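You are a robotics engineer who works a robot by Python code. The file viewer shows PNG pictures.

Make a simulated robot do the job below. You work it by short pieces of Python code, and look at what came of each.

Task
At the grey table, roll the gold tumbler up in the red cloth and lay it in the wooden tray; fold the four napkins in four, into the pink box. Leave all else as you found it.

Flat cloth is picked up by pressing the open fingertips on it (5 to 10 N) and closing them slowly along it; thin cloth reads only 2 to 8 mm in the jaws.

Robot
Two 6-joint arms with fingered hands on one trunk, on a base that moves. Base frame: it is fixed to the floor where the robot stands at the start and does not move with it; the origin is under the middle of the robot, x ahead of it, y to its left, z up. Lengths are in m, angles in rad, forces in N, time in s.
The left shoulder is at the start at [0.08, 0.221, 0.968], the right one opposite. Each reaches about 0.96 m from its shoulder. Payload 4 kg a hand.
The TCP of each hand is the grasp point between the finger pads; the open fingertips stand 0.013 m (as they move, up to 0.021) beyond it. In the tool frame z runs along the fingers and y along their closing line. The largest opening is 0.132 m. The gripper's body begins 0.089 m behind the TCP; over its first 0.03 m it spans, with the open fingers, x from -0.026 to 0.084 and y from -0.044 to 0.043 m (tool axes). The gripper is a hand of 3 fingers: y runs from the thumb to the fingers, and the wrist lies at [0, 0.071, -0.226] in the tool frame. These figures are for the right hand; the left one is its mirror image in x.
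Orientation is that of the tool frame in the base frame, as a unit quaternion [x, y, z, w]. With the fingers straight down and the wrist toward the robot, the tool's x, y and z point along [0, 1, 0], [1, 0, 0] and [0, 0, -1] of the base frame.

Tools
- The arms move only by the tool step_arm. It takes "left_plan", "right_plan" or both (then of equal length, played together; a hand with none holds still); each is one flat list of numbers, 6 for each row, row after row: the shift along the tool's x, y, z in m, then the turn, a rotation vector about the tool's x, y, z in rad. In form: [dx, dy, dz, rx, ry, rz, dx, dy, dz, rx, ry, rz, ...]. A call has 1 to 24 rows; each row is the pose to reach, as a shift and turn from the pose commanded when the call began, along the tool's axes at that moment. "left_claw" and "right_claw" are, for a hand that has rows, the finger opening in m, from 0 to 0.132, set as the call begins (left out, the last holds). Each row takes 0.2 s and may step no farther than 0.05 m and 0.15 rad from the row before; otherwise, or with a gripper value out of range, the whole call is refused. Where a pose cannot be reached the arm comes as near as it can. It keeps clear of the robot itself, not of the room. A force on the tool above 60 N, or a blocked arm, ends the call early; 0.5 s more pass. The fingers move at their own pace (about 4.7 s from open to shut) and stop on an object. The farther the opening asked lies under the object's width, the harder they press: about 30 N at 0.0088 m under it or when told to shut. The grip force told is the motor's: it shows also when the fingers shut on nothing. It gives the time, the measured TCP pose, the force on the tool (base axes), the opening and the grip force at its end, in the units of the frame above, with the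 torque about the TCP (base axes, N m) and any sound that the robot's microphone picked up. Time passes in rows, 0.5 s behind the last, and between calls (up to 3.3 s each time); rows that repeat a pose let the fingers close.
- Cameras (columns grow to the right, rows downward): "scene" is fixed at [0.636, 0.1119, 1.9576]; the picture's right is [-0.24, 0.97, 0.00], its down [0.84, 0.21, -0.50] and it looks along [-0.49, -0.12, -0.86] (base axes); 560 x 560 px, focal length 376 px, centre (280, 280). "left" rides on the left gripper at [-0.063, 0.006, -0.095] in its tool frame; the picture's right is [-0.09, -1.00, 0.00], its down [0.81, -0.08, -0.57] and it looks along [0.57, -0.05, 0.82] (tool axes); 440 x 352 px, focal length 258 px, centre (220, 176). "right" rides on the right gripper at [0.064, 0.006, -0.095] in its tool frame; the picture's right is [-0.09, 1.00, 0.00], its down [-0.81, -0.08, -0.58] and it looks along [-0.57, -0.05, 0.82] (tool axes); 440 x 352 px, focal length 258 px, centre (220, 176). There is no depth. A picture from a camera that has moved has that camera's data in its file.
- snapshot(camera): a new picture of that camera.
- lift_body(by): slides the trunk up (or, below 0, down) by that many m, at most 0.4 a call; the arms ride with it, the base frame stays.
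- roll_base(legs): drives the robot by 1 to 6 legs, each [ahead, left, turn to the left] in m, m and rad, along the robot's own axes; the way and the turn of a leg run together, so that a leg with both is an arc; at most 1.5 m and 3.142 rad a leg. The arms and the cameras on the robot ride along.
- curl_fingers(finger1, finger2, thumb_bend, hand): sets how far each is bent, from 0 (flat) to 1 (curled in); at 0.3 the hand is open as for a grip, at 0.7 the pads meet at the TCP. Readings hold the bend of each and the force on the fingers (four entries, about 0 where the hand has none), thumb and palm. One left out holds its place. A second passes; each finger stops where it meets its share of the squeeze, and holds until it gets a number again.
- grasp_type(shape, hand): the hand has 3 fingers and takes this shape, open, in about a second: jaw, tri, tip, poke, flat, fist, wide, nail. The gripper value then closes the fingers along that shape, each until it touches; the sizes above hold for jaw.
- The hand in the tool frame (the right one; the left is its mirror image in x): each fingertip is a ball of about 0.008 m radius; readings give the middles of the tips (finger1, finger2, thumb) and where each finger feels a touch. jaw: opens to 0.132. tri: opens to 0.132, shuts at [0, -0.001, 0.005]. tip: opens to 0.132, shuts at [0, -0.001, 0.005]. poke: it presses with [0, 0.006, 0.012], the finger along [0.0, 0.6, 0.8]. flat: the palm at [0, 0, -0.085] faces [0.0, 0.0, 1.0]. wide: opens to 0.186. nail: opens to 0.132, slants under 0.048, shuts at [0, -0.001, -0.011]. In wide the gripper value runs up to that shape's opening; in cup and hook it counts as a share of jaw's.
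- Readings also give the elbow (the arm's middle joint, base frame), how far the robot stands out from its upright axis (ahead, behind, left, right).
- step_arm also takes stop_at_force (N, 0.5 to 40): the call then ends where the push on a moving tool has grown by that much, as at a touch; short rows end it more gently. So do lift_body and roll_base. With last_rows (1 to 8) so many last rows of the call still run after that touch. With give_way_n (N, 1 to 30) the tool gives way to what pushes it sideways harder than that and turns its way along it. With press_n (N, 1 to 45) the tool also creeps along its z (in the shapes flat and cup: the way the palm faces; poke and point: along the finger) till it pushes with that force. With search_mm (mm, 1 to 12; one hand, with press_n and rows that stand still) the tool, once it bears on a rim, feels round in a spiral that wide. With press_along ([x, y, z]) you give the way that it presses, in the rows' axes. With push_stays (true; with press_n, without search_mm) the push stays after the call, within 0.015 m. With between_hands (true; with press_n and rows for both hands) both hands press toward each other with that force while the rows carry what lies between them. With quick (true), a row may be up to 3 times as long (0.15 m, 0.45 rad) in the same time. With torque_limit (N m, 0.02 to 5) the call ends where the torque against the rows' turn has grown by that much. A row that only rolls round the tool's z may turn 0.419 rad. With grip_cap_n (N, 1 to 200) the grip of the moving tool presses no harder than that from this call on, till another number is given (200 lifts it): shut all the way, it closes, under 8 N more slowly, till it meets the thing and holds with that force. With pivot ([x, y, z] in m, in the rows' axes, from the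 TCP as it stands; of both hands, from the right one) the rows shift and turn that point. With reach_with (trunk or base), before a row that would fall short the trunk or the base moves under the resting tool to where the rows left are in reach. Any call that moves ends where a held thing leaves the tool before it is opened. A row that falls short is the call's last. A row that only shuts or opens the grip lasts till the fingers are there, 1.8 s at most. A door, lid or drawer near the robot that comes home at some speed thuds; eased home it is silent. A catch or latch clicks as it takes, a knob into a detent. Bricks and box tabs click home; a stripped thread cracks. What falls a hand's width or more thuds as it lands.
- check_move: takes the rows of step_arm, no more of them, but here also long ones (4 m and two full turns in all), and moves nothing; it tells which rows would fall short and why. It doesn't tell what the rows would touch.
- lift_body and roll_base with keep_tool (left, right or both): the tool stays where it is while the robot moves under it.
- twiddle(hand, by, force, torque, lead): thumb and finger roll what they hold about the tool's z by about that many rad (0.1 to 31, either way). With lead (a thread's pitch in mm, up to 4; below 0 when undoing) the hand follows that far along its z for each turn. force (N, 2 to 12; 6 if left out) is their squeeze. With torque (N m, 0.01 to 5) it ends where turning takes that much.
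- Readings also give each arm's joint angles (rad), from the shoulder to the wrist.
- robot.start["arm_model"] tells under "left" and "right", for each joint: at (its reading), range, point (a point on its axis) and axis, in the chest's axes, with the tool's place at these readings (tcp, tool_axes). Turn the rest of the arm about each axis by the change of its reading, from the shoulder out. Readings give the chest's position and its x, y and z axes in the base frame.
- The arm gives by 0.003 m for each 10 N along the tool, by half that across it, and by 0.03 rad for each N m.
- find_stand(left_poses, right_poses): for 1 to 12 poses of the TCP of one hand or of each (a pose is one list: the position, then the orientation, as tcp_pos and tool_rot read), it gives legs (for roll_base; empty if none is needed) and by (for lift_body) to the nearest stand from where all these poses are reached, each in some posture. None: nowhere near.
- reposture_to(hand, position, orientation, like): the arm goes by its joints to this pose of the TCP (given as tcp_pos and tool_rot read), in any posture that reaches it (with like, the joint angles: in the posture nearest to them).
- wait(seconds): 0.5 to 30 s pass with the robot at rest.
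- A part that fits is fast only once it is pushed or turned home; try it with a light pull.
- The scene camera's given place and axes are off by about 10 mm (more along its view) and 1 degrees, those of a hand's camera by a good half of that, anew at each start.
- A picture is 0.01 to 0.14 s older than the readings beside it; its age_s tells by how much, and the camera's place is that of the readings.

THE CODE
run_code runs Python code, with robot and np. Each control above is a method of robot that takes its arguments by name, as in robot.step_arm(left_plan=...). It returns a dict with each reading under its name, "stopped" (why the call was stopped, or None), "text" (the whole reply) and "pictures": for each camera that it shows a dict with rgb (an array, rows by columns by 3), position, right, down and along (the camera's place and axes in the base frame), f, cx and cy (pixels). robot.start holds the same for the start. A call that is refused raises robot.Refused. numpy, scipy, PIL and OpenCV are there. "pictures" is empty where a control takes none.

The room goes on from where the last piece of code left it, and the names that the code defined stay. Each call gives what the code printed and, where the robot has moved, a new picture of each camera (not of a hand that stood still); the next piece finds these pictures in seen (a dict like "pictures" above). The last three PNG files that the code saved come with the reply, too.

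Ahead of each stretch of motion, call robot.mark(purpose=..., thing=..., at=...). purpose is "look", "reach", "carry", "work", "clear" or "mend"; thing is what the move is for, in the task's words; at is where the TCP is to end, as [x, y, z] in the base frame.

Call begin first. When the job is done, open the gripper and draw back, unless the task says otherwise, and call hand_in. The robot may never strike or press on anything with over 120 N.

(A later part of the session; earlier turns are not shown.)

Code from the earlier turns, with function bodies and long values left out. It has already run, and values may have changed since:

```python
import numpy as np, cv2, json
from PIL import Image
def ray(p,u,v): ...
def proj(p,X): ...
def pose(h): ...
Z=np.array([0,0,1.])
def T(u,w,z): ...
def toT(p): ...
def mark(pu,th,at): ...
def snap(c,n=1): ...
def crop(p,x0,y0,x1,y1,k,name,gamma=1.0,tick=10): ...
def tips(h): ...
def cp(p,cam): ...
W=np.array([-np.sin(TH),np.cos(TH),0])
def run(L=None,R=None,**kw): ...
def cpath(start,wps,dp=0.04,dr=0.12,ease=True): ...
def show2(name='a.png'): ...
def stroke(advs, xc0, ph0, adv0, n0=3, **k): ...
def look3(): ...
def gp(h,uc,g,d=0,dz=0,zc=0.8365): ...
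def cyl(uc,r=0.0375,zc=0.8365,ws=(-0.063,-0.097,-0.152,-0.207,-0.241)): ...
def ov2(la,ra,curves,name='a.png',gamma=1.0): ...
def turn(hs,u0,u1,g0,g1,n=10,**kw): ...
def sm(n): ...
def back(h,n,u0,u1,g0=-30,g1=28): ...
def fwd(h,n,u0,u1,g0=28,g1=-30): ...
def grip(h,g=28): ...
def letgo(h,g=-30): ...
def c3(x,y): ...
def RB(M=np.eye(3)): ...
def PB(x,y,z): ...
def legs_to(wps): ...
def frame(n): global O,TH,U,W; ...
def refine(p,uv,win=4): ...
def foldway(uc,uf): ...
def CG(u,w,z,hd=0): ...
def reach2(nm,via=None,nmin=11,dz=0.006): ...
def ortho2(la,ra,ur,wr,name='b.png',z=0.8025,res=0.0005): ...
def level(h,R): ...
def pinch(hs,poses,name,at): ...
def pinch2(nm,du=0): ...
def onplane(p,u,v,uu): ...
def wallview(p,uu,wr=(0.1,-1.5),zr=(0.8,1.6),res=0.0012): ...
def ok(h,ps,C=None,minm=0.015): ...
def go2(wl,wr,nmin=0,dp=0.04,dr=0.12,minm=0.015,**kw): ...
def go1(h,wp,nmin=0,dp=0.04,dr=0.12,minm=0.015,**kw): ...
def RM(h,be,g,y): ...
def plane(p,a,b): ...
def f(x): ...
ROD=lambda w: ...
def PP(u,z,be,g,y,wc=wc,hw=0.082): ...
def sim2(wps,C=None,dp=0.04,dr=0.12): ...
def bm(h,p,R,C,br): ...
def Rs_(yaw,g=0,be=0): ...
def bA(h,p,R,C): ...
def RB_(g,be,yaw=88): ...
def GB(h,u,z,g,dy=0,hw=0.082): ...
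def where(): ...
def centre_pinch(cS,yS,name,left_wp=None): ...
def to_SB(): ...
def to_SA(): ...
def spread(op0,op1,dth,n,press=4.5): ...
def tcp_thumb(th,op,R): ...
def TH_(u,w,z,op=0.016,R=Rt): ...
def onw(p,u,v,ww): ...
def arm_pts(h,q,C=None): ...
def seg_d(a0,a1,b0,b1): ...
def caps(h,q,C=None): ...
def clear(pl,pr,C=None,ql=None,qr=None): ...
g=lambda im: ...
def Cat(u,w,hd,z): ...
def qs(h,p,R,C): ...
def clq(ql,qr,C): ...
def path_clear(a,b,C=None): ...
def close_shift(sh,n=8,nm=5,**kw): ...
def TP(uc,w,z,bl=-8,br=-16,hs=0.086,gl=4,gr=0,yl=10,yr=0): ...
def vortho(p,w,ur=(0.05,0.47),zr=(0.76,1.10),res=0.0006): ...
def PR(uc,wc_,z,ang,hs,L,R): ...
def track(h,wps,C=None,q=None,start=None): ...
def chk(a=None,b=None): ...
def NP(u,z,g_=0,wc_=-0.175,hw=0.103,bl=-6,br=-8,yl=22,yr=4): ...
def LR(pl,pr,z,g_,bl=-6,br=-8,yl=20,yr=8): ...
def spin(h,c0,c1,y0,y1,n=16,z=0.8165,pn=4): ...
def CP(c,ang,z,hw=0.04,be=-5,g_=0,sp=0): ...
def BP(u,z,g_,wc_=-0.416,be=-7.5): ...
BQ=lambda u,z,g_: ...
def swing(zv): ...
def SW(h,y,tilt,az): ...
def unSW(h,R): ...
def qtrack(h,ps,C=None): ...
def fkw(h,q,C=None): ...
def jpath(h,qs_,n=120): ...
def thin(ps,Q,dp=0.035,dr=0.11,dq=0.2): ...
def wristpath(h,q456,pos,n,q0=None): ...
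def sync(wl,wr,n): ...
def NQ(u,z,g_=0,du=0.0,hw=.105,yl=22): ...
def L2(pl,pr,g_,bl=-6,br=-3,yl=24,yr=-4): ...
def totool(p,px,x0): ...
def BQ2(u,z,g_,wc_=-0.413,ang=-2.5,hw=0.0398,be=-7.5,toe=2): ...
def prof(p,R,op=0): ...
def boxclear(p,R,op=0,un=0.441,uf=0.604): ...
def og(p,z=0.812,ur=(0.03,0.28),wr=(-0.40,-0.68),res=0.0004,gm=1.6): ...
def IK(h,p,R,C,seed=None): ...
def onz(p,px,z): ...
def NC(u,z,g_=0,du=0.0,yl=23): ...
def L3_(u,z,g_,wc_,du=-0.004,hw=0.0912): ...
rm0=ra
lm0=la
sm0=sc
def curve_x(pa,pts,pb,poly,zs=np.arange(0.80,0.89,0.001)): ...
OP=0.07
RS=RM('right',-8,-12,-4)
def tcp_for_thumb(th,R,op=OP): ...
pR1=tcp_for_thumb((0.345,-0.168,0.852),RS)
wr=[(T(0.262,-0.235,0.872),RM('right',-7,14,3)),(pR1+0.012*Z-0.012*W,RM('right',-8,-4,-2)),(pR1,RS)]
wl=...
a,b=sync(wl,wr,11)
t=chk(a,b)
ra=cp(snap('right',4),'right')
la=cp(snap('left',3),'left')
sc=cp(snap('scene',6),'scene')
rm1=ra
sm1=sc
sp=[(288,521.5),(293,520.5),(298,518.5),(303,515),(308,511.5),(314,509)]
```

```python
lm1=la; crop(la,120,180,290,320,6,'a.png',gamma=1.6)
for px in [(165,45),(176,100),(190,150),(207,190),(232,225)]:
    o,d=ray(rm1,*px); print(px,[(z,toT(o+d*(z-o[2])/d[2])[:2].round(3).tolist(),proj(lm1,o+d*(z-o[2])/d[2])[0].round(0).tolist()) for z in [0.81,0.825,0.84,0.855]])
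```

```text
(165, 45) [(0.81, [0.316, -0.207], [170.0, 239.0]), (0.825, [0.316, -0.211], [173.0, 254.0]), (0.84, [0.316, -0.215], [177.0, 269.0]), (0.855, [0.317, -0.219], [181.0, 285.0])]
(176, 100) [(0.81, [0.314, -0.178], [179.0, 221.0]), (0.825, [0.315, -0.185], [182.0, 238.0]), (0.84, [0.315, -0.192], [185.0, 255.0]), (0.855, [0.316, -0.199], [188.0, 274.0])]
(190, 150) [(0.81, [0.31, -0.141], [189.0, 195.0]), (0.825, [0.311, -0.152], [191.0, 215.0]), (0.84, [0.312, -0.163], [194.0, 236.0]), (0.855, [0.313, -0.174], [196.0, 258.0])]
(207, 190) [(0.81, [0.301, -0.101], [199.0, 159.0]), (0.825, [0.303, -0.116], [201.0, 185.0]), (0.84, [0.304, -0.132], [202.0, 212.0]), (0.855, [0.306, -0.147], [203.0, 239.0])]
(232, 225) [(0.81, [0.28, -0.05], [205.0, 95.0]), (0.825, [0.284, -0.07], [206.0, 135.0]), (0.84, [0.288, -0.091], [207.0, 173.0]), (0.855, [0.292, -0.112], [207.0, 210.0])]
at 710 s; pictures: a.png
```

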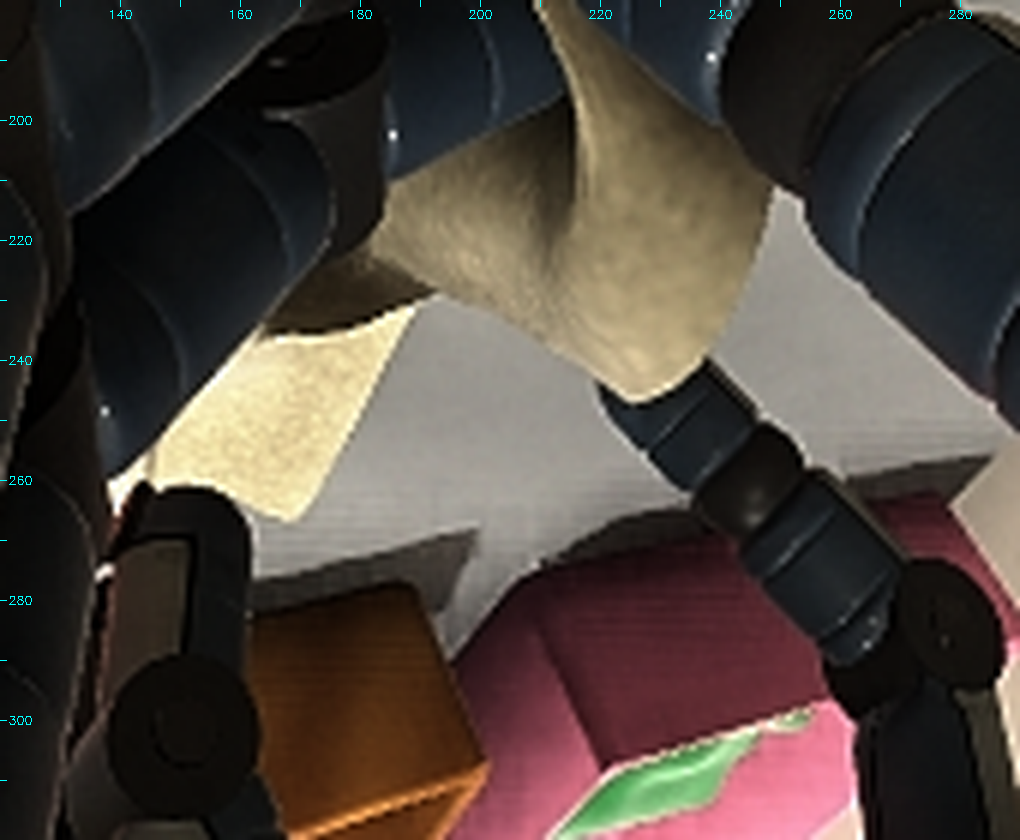

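```python
th=[(0.340,-0.160,0.832),(0.330,-0.157,0.8215),(0.311,-0.157,0.821),(0.295,-0.160,0.821),(0.284,-0.168,0.819)]
wr=[(tcp_for_thumb(x,RS),RS) for x in th]
pl0=pose('left')
wl=[pl0,pl0,(T(0.255,-0.062,0.879),pl0[1]),(T(0.253,-0.061,0.864),RM('left',-8,28,25)),(T(0.248,-0.060,0.846),RM('left',-7,29,26))]
a,b=sync(wl,wr,12)
print(path_clear(a,b)); t=chk(a,b)
if ok('left',a)&ok('right',b) and 'every row' in t and path_clear(a,b).min()>0.005:
    r=run(L=a,R=b)
    la,ra=show2(); sc=cp(snap('scene',5),'scene'); crop(sc,230,460,350,555,9,'b.png',gamma=1.4)
    print(toT(tips('right')).round(3))
```

```text
[0.067 0.063 0.06  0.057 0.053 0.049 0.045 0.042 0.041 0.041 0.042 0.044]
every row is in reach
left fingertips at the last pose, as now bent (base frame): [[0.589, 0.24, 0.837], [0.601, 0.219, 0.84], [0.603, 0.235, 0.846]]
right fingertips at the last pose, as now bent (base frame): [[0.562, 0.103, 0.834], [0.558, 0.126, 0.838], [0.644, 0.13, 0.819]]
left n 12 err 0.0000 margin 0.65 maxdq 0.14 qend [ 0.01 -0.47  1.55 -1.86 -0.34 -1.02]
right n 12 err 0.0000 margin 0.75 maxdq 0.08 qend [-0.88  0.27  1.   -0.35 -0.87 -2.1 ]
t 713.9 stopped None base [0.2316, -0.0822, 0.108] chest [0.2347, -0.0811, 1.5522] {}
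  left [0.5956, 0.2321, 0.8457] [0.838, -0.48, 0.173, -0.192] F [0.8, 0.0, 0.7] open 0.0 grip 9.6 q [0.007, -0.471, 0.0, 1.555, -1.894, -0.339, -0.993]
  right [0.6026, 0.1217, 0.8315] [0.76, -0.638, -0.119, 0.035] F [0.7, -1.7, 0.1] open 0.07 grip 0.1 q [-0.88, 0.269, 0.0, 1.009, -0.356, -0.874, -2.1]
[[ 0.199 -0.185  0.834]
 [ 0.199 -0.162  0.837]
 [ 0.284 -0.167  0.818]]
at 714 s; pictures: scene, right, left, a.png, b.png
```

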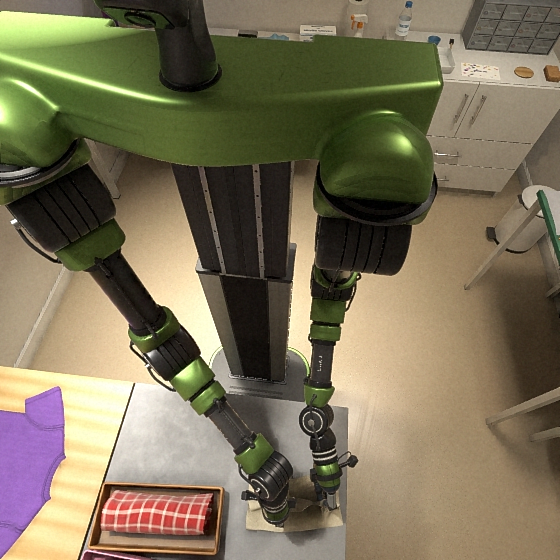

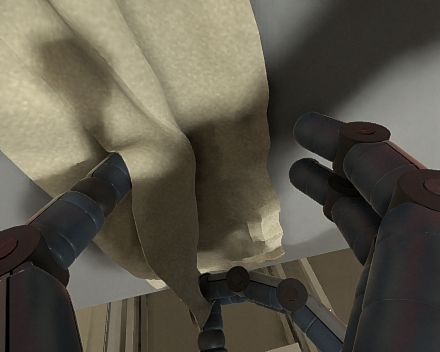

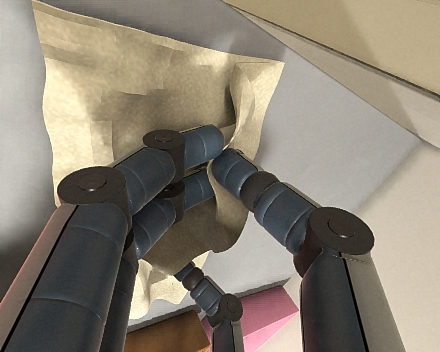

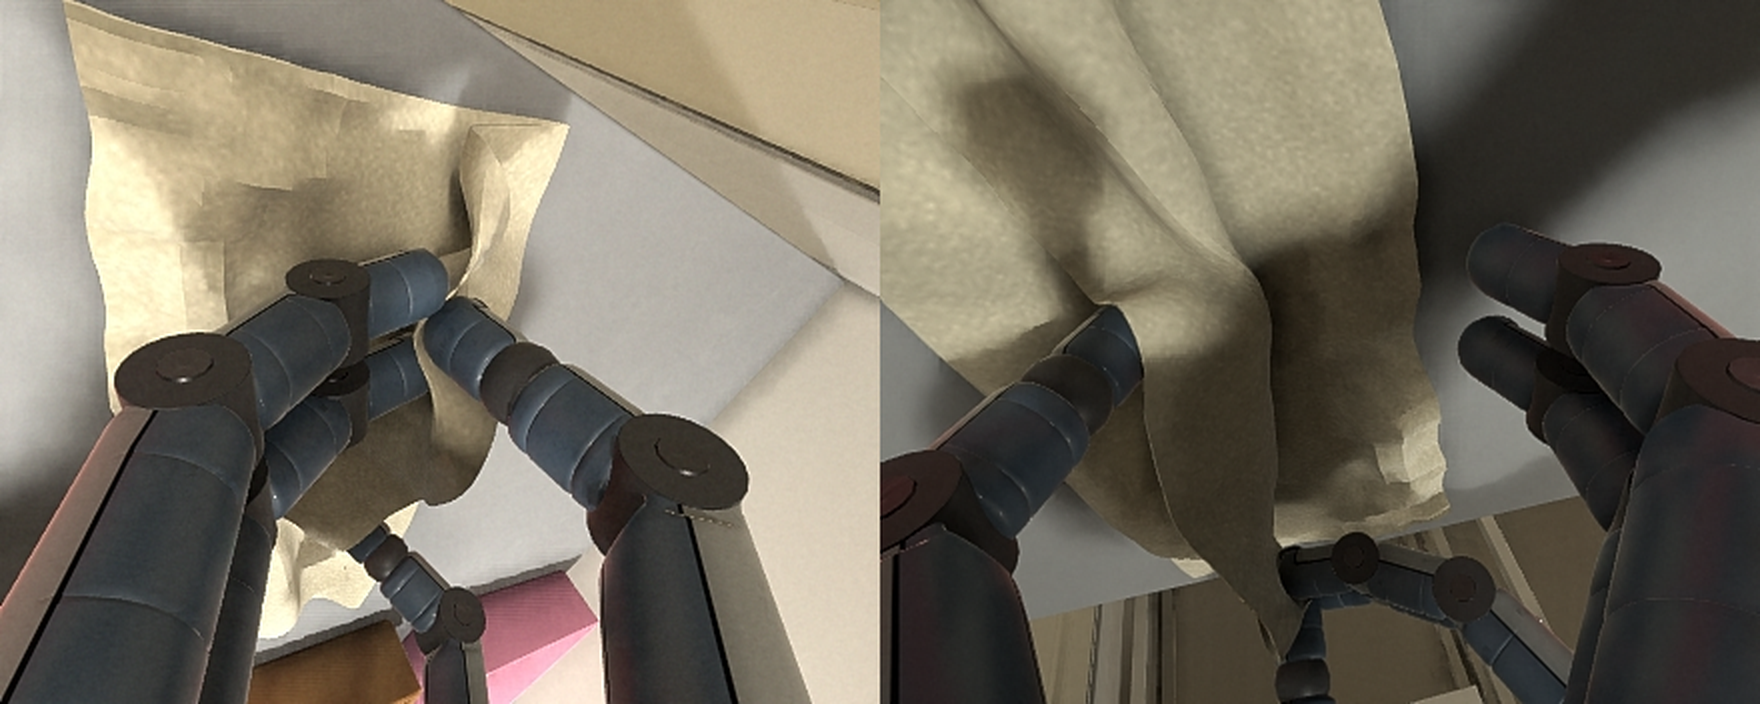

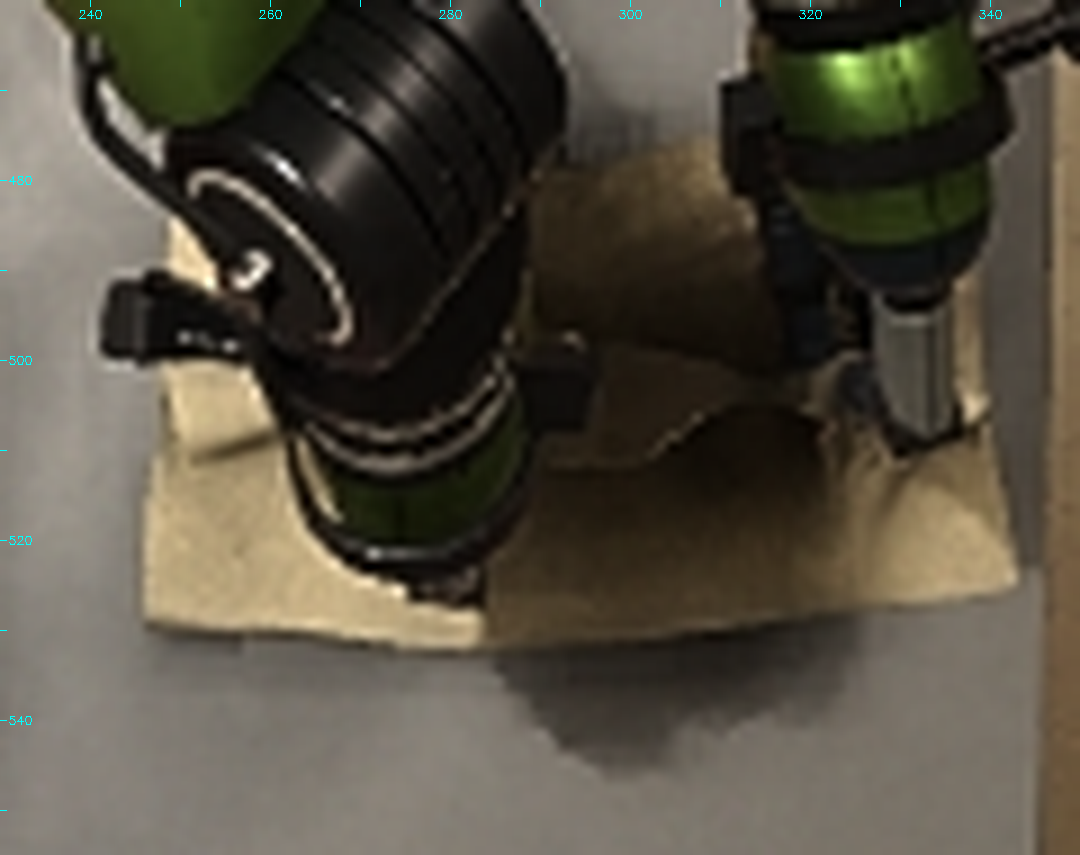

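```python
for nm,px,z in [('crease',(195,150),0.818),('crease r',(120,20),0.812),('edge r',(0,38),0.809),('lower edge',(268,100),0.803),('lower edge',(250,5),0.803)]:
    print(nm,onz(ra,px,z).round(3))
RS2=RM('right',-4,-16,-24); RS3=RM('right',-2,-18,-40)
wr=[(tcp_for_thumb((0.281,-0.175,0.8165),RS2),RS2),(tcp_for_thumb((0.276,-0.190,0.816),RS3),RS3),(tcp_for_thumb((0.271,-0.208,0.8165),RS3),RS3)]
a=cpath(pose('right'),wr,dp=0.012,dr=0.09)
print([toT(p+R@np.array([0,-0.044,0.0038])).round(4).tolist() for p,R in a])
print(path_clear([pose('left')]*len(a),a)); t=chk(None,a)
if ok('right',a) and 'every row' in t:
    r=run(R=a)
    la,ra=show2(); sc=cp(snap('scene',5),'scene'); crop(sc,230,460,350,555,9,'b.png',gamma=1.4)
    print(toT(tips('right')).round(3))
```

```text
crease [ 0.249 -0.172  0.818]
crease r [ 0.269 -0.225  0.812]
edge r [ 0.309 -0.222  0.809]
lower edge [ 0.209 -0.185  0.803]
lower edge [ 0.221 -0.226  0.803]
[[0.2839, -0.168, 0.8183], [0.2833, -0.1693, 0.8178], [0.2825, -0.1713, 0.8173], [0.2815, -0.1738, 0.8167], [0.2804, -0.1768, 0.8164], [0.2796, -0.1804, 0.8163], [0.2782, -0.1851, 0.8161], [0.2758, -0.1917, 0.8161], [0.2728, -0.2026, 0.8164], [0.271, -0.208, 0.8165]]
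[0.047 0.05  0.052 0.054 0.056 0.059 0.061 0.064 0.069 0.072]
every row is in reach
right fingertips at the last pose, as now bent (base frame): [[0.586, 0.019, 0.842], [0.569, 0.036, 0.843], [0.635, 0.088, 0.817]]
right n 10 err 0.0116 margin 0.00 maxdq 0.12 qend [-0.78  0.24  1.06 -0.   -0.92 -3.  ]
at 714 s; pictures: scene
```

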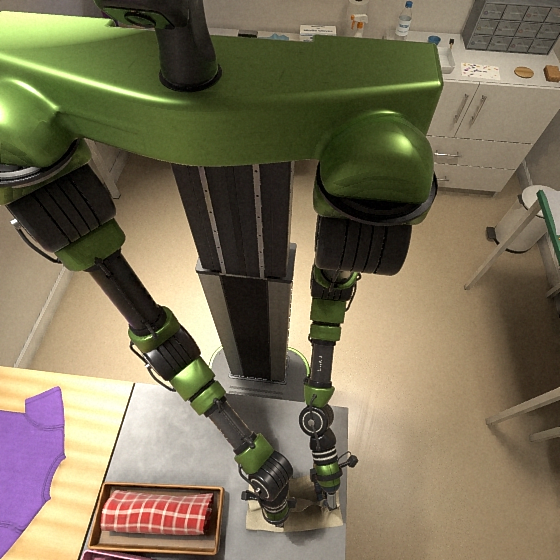

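```python
RS2=RM('right',-3,-16,-20); RS3=RM('right',0,-18,-32)
wr=[(tcp_for_thumb((0.281,-0.175,0.8165),RS2),RS2),(tcp_for_thumb((0.276,-0.190,0.816),RS3),RS3),(tcp_for_thumb((0.271,-0.208,0.8165),RS3),RS3)]
a=cpath(pose('right'),wr,dp=0.011,dr=0.08)
t=chk(None,a)
if ok('right',a) and 'every row' in t:
    r=run(R=a)
    la,ra=show2(); sc=cp(snap('scene',5),'scene'); crop(sc,230,460,350,555,9,'b.png',gamma=1.4)
    print(toT(tips('right')).round(3))
```

```text
every row is in reach
right fingertips at the last pose, as now bent (base frame): [[0.577, 0.027, 0.843], [0.562, 0.046, 0.843], [0.635, 0.088, 0.817]]
right n 10 err 0.0000 margin 0.16 maxdq 0.10 qend [-0.81  0.24  1.06 -0.12 -0.93 -2.84]
t 716.3 stopped None base [0.2316, -0.0822, 0.108] chest [0.2348, -0.0814, 1.5522] {}
  right [0.6032, 0.0619, 0.834] [0.889, -0.429, -0.07, 0.141] F [0.8, -0.6, 0.9] open 0.07 grip 0.1 q [-0.813, 0.236, 0.0, 1.072, -0.113, -0.939, -2.836]
[[ 0.206 -0.263  0.843]
 [ 0.194 -0.243  0.843]
 [ 0.27  -0.209  0.816]]
at 716 s; pictures: scene, right, a.png, b.png
```

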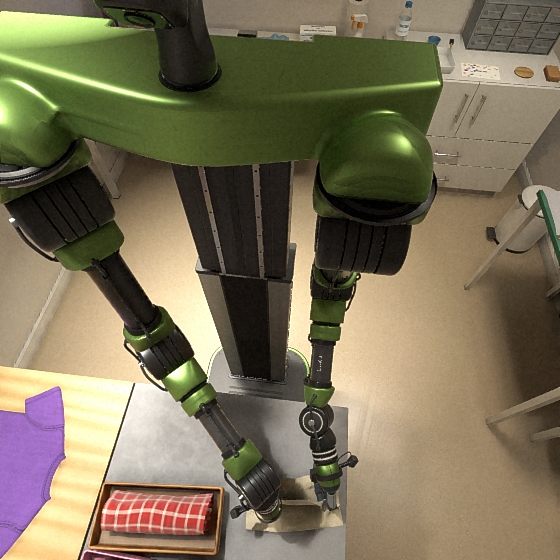

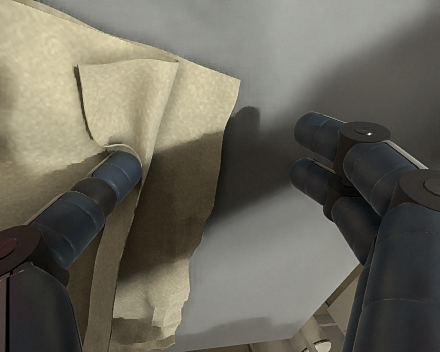

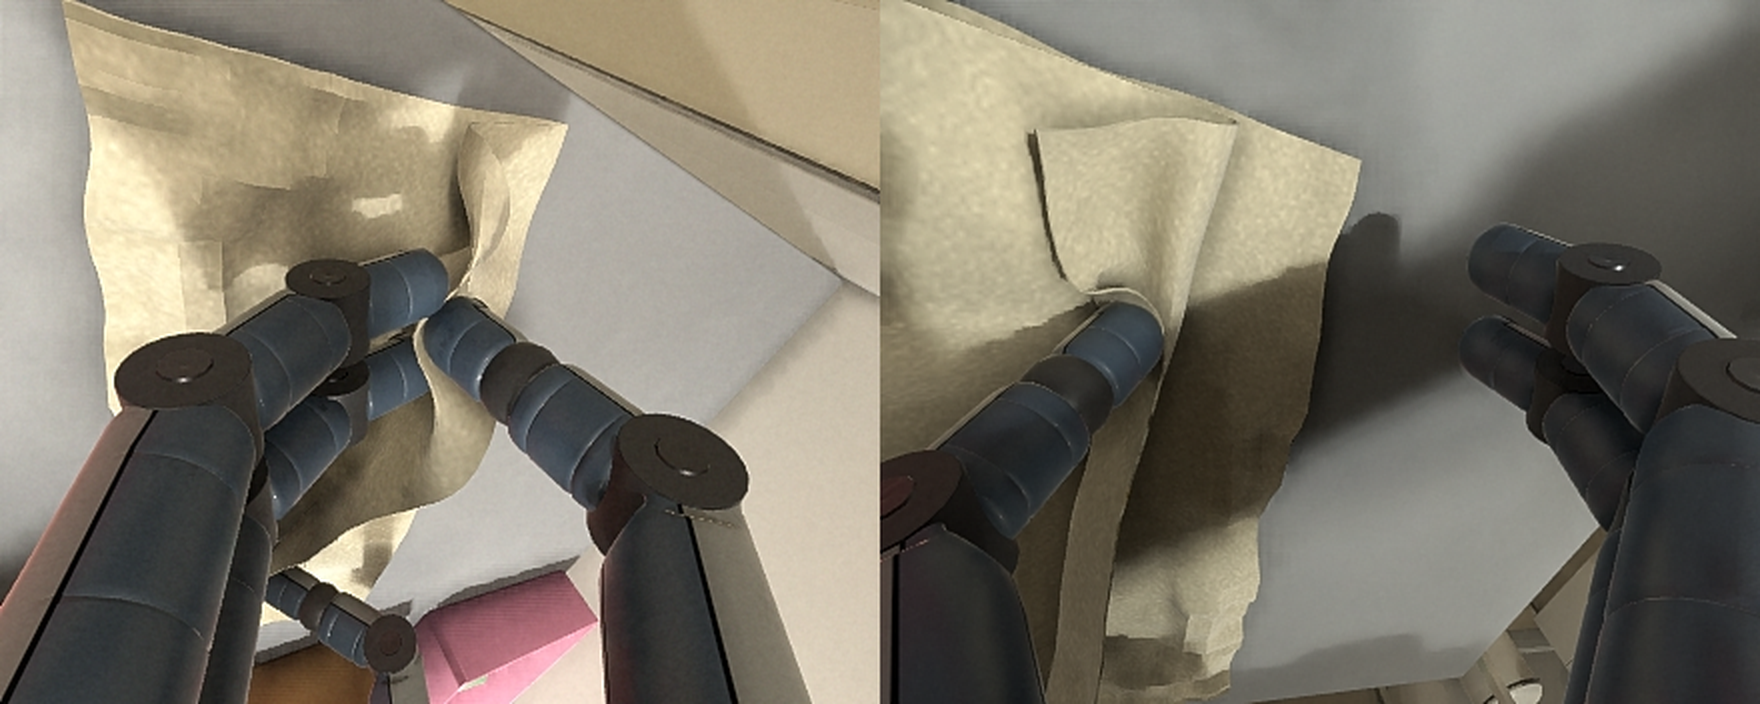

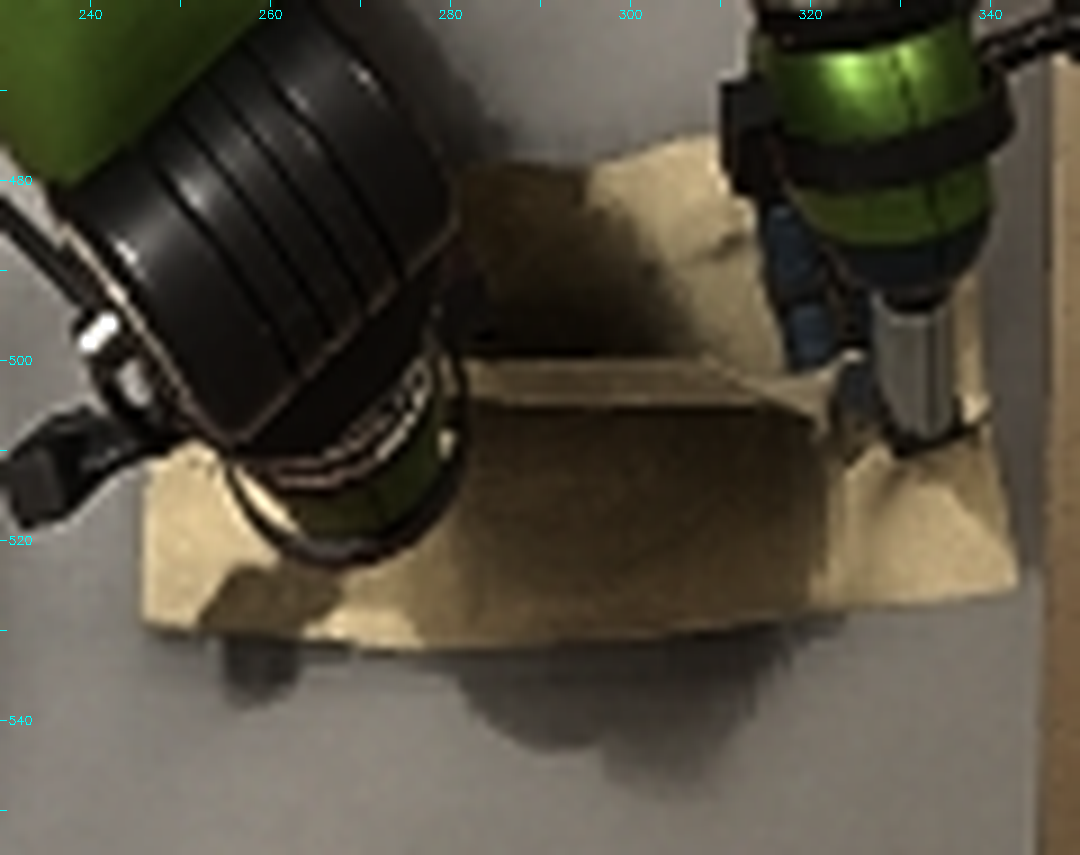

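```python
for nm,p,px,z in [('K2',ra,(78,66),0.812),('crease R',ra,(178,61),0.808),('BR',ra,(240,79),0.803),('BL',la,(32,0),0.803),('fold L',la,(283,62),0.804),('edge',la,(43,100),0.803)]:
    print(nm,onz(p,px,z).round(3))
RS4=RM('right',0,-14,-24); RS5=RM('right',0,-10,-16)
wr=[(tcp_for_thumb((0.263,-0.228,0.8165),RS3),RS3),(tcp_for_thumb((0.246,-0.239,0.818),RS4),RS4),(tcp_for_thumb((0.226,-0.244,0.820),RS4),RS4),(tcp_for_thumb((0.208,-0.246,0.824),RS5),RS5)]
pl0=pose('left')
wl=[pl0,(T(0.242,-0.060,0.844),RM('left',-7,31,26)),(T(0.231,-0.061,0.838),RM('left',-7,33,26)),(T(0.225,-0.061,0.833),RM('left',-7,34,26))]
a,b=sync(wl,wr,11)
print(path_clear(a,b)); t=chk(a,b)
if ok('left',a)&ok('right',b) and 'every row' in t:
    r=run(L=a,R=b)
    la,ra=show2(); sc=cp(snap('scene',5),'scene'); crop(sc,230,460,350,555,9,'b.png',gamma=1.4)
```

```text
K2 [ 0.296 -0.245  0.812]
crease R [ 0.261 -0.262  0.808]
BR [ 0.229 -0.266  0.803]
BL [ 0.179 -0.028  0.803]
fold L [ 0.293 -0.005  0.804]
edge [ 0.187 -0.061  0.803]
[0.07  0.073 0.075 0.075 0.075 0.076 0.077 0.077 0.075 0.072 0.07 ]
every row is in reach
left fingertips at the last pose, as now bent (base frame): [[0.567, 0.237, 0.824], [0.578, 0.217, 0.827], [0.58, 0.232, 0.834]]
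right fingertips at the last pose, as now bent (base frame): [[0.502, 0.0, 0.838], [0.493, 0.022, 0.838], [0.577, 0.044, 0.824]]
left n 11 err 0.0000 margin 0.66 maxdq 0.06 qend [-0.05 -0.49  1.46 -2.19 -0.49 -0.66]
right n 11 err 0.0000 margin 0.14 maxdq 0.11 qend [-0.95 -0.03  1.4  -0.38 -0.98 -2.32]
t 719.0 stopped None base [0.2316, -0.0822, 0.108] chest [0.2342, -0.0817, 1.5522] {}
  left [0.5731, 0.2289, 0.8335] [0.83, -0.473, 0.191, -0.225] F [1.3, -0.2, 0.7] open 0.0 grip 10.1 q [-0.049, -0.497, 0.0, 1.471, -2.185, -0.487, -0.672]
  right [0.5379, 0.028, 0.8357] [0.828, -0.554, -0.049, 0.071] F [1.0, -0.9, 0.5] open 0.0703 grip 0.1 q [-0.949, -0.035, 0.0, 1.403, -0.382, -0.976, -2.318]
at 719 s; pictures: scene, right, left, a.png, b.png
```

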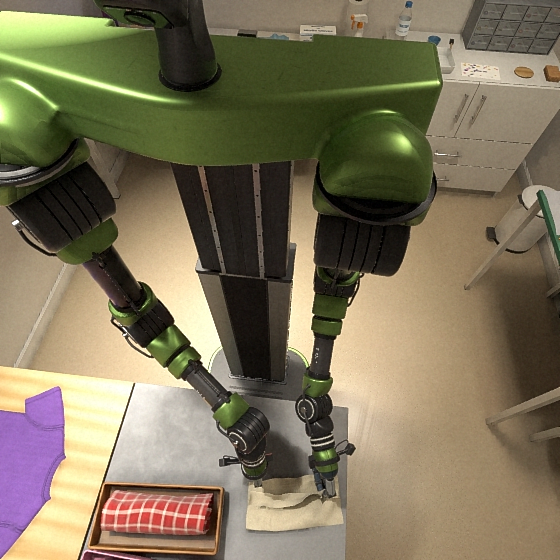

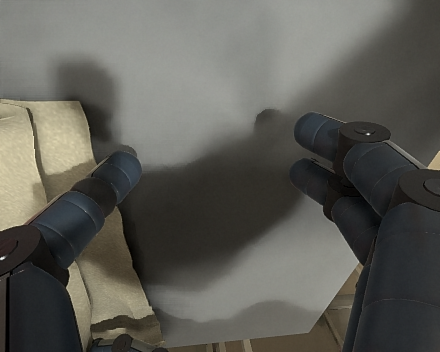

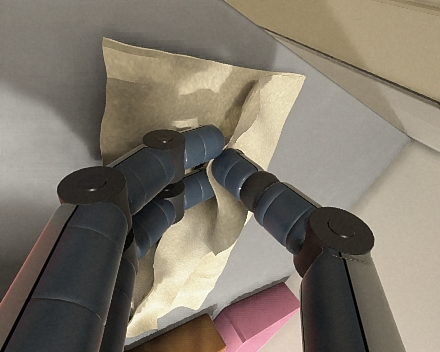

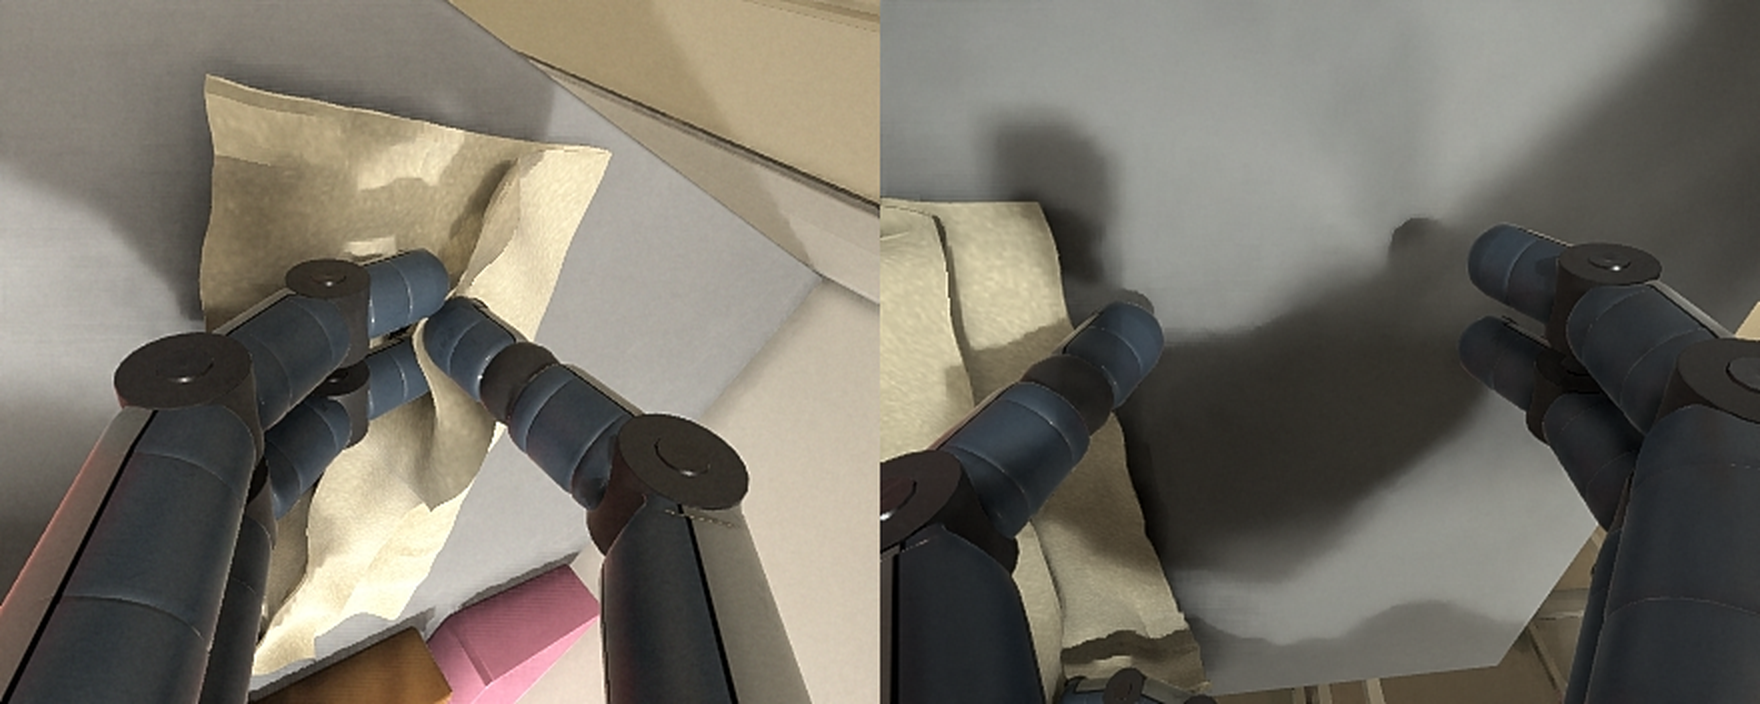

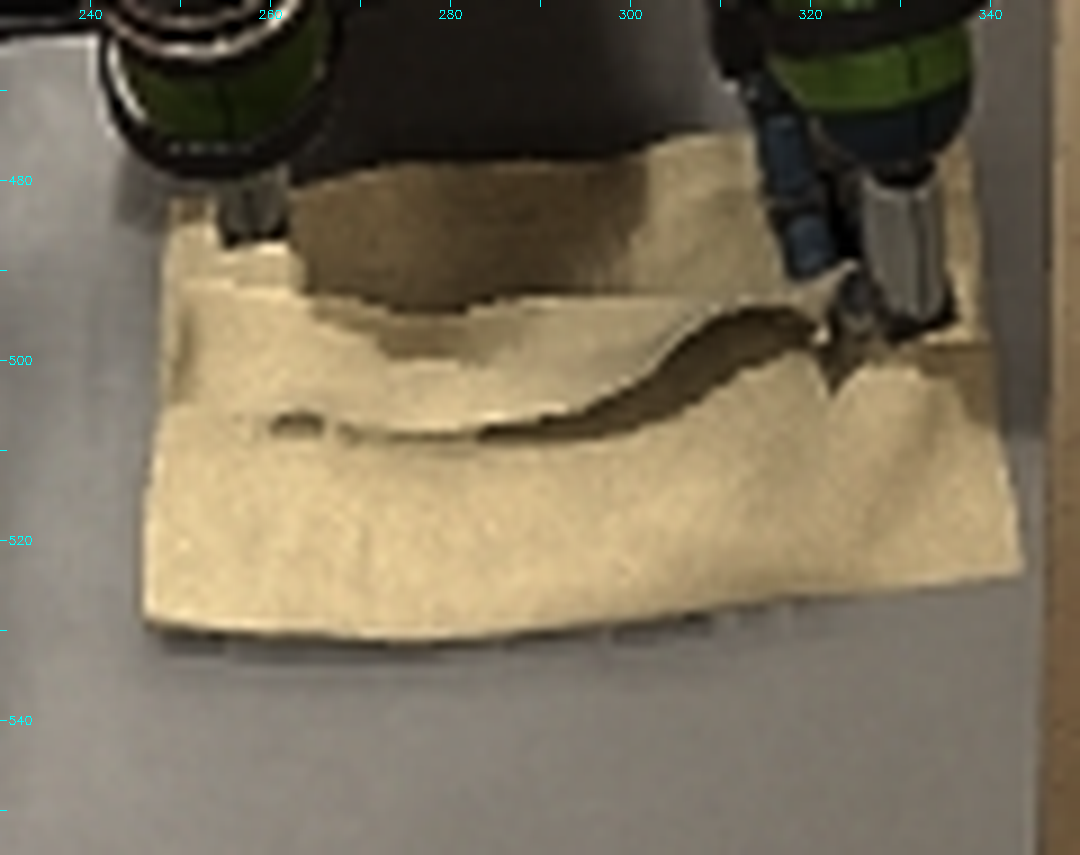

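```python
OP=0.055
def TH_(th,R): return (tcp_for_thumb(th,R,OP),R)
Ra=RM('right',-5,-14,-16); Rb=RM('right',-4,-16,-20)
wr=[TH_((0.222,-0.235,0.85),RS5),TH_((0.275,-0.18,0.856),Ra),TH_((0.302,-0.146,0.836),Ra),TH_((0.297,-0.143,0.8175),Ra)]
pl0=pose('left')
wl=[pl0,(T(0.228,-0.060,0.842),RM('left',-7,33,26)),(T(0.231,-0.058,0.851),RM('left',-8,32,26)),(T(0.232,-0.058,0.853),RM('left',-8,32,26))]
a,b=sync(wl,wr,11)
print(path_clear(a,b)); t=chk(a,b)
if ok('left',a)&ok('right',b) and 'every row' in t and path_clear(a,b).min()>0.005:
    r=run(L=a,R=b,right_claw=OP)
    la,ra=show2(); print(toT(tips('right')).round(3))
    crop(ra,80,0,330,350,3,'b.png',gamma=0.9)
```

```text
[0.073 0.075 0.076 0.077 0.071 0.061 0.054 0.053 0.053 0.053 0.052]
every row is in reach
left fingertips at the last pose, as now bent (base frame): [[0.573, 0.241, 0.844], [0.585, 0.22, 0.846], [0.586, 0.236, 0.853]]
right fingertips at the last pose, as now bent (base frame): [[0.587, 0.115, 0.834], [0.578, 0.137, 0.836], [0.66, 0.158, 0.815]]
left n 11 err 0.0000 margin 0.64 maxdq 0.03 qend [ 0.02 -0.52  1.57 -2.12 -0.36 -0.76]
right n 11 err 0.0000 margin 0.55 maxdq 0.14 qend [-0.86  0.45  0.73 -0.27 -0.77 -2.37]
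t 722.4 stopped None base [0.2316, -0.0822, 0.108] chest [0.2348, -0.0808, 1.5522] {}
  left [0.5796, 0.2318, 0.8523] [0.832, -0.477, 0.19, -0.211] F [0.9, 0.0, 0.2] open 0.0 grip 10.1 q [0.002, -0.52, 0.0, 1.567, -2.098, -0.386, -0.782]
  right [0.6225, 0.1425, 0.8293] [0.823, -0.553, -0.103, 0.077] F [0.8, -1.3, 0.4] open 0.0554 grip 0.2 q [-0.864, 0.438, 0.0, 0.747, -0.265, -0.778, -2.372]
[[ 0.232 -0.173  0.832]
 [ 0.227 -0.151  0.835]
 [ 0.298 -0.143  0.817]]
at 723 s; pictures: scene, right, left, a.png, b.png
```

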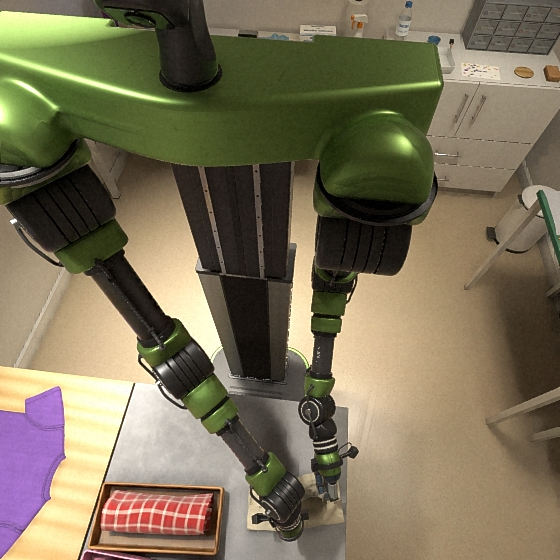

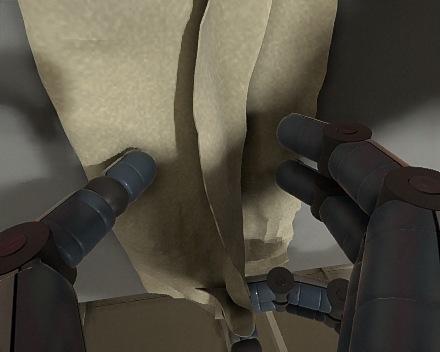

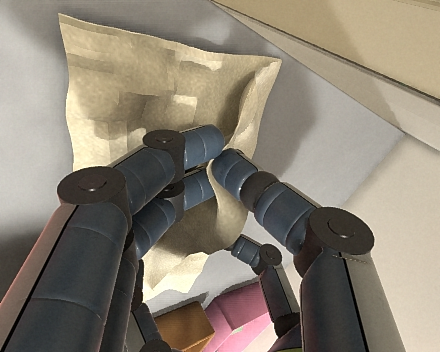

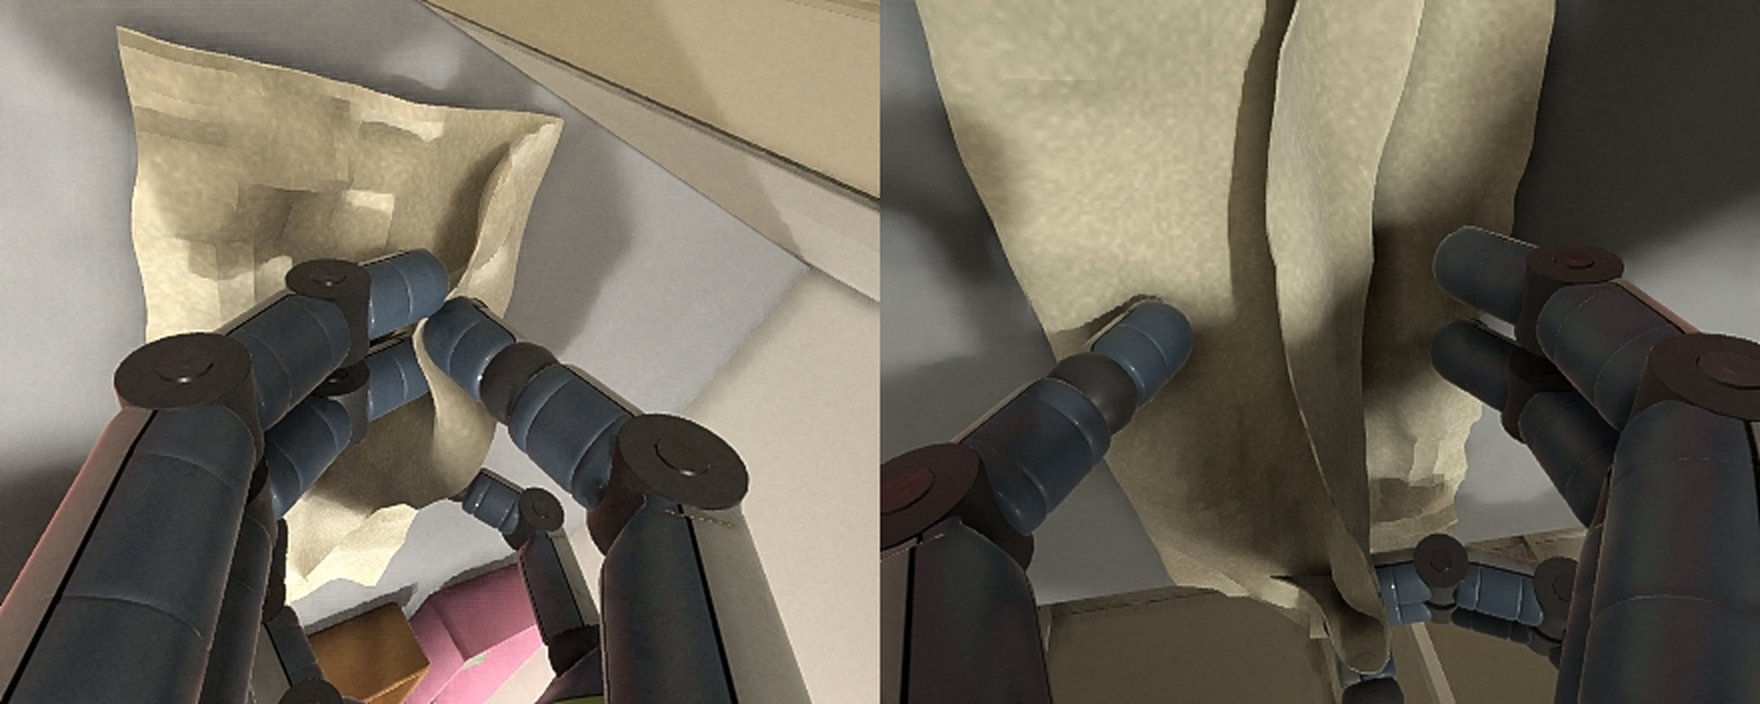

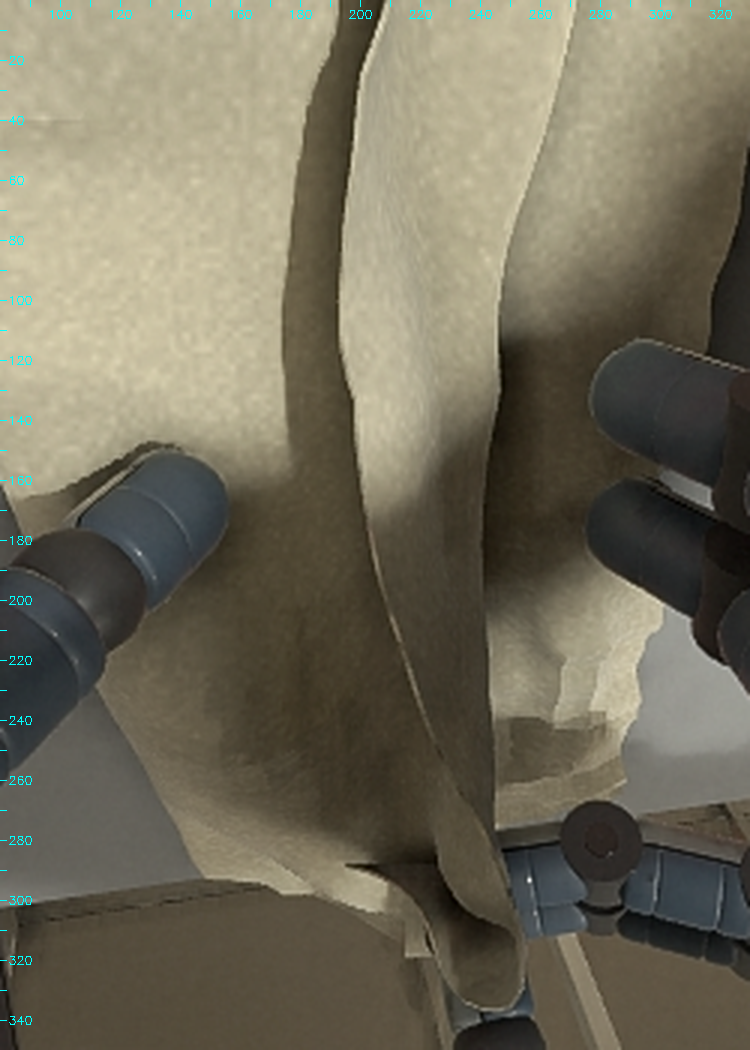

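```python
wr=[TH_((0.276,-0.152,0.819),Ra),TH_((0.265,-0.175,0.818),Rb),TH_((0.264,-0.200,0.817),Rb),TH_((0.266,-0.222,0.8165),Rb)]
pl0=pose('left')
wl=[pl0,(pl0[0]-0.003*Z,pl0[1]),(pl0[0]-0.006*Z,pl0[1]),(pl0[0]-0.007*Z,pl0[1])]
a,b=sync(wl,wr,10)
print(path_clear(a,b)); t=chk(a,b)
if ok('left',a)&ok('right',b) and 'every row' in t and path_clear(a,b).min()>0.005:
    r=run(L=a,R=b)
    la,ra=show2(); print(toT(tips('right')).round(3))
    crop(ra,60,30,320,300,4,'b.png',gamma=1.1)
```

```text
[0.047 0.045 0.047 0.052 0.06  0.069 0.078 0.085 0.093 0.096]
every row is in reach
left fingertips at the last pose, as now bent (base frame): [[0.573, 0.241, 0.837], [0.585, 0.22, 0.839], [0.587, 0.236, 0.846]]
right fingertips at the last pose, as now bent (base frame): [[0.574, 0.031, 0.835], [0.563, 0.053, 0.837], [0.632, 0.073, 0.816]]
left n 10 err 0.0000 margin 0.64 maxdq 0.01 qend [ 0.   -0.5   1.53 -2.14 -0.39 -0.74]
right n 10 err 0.0000 margin 0.40 maxdq 0.06 qend [-0.79  0.19  1.12 -0.15 -0.91 -2.6 ]
t 725.0 stopped None base [0.2316, -0.0822, 0.108] chest [0.2347, -0.0815, 1.5522] {}
  left [0.579, 0.2316, 0.846] [0.832, -0.476, 0.19, -0.211] F [0.6, -0.2, 0.6] open 0.0 grip 9.8 q [0.003, -0.51, 0.0, 1.539, -2.138, -0.394, -0.738]
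  right [0.6006, 0.0572, 0.8303] [0.839, -0.526, -0.102, 0.1] F [0.9, -0.6, 0.5] open 0.0554 grip 0.0 q [-0.789, 0.178, 0.0, 1.138, -0.161, -0.916, -2.595]
[[ 0.203 -0.257  0.835]
 [ 0.195 -0.236  0.837]
 [ 0.265 -0.224  0.817]]
at 725 s; pictures: scene, right, left, a.png, b.png
```

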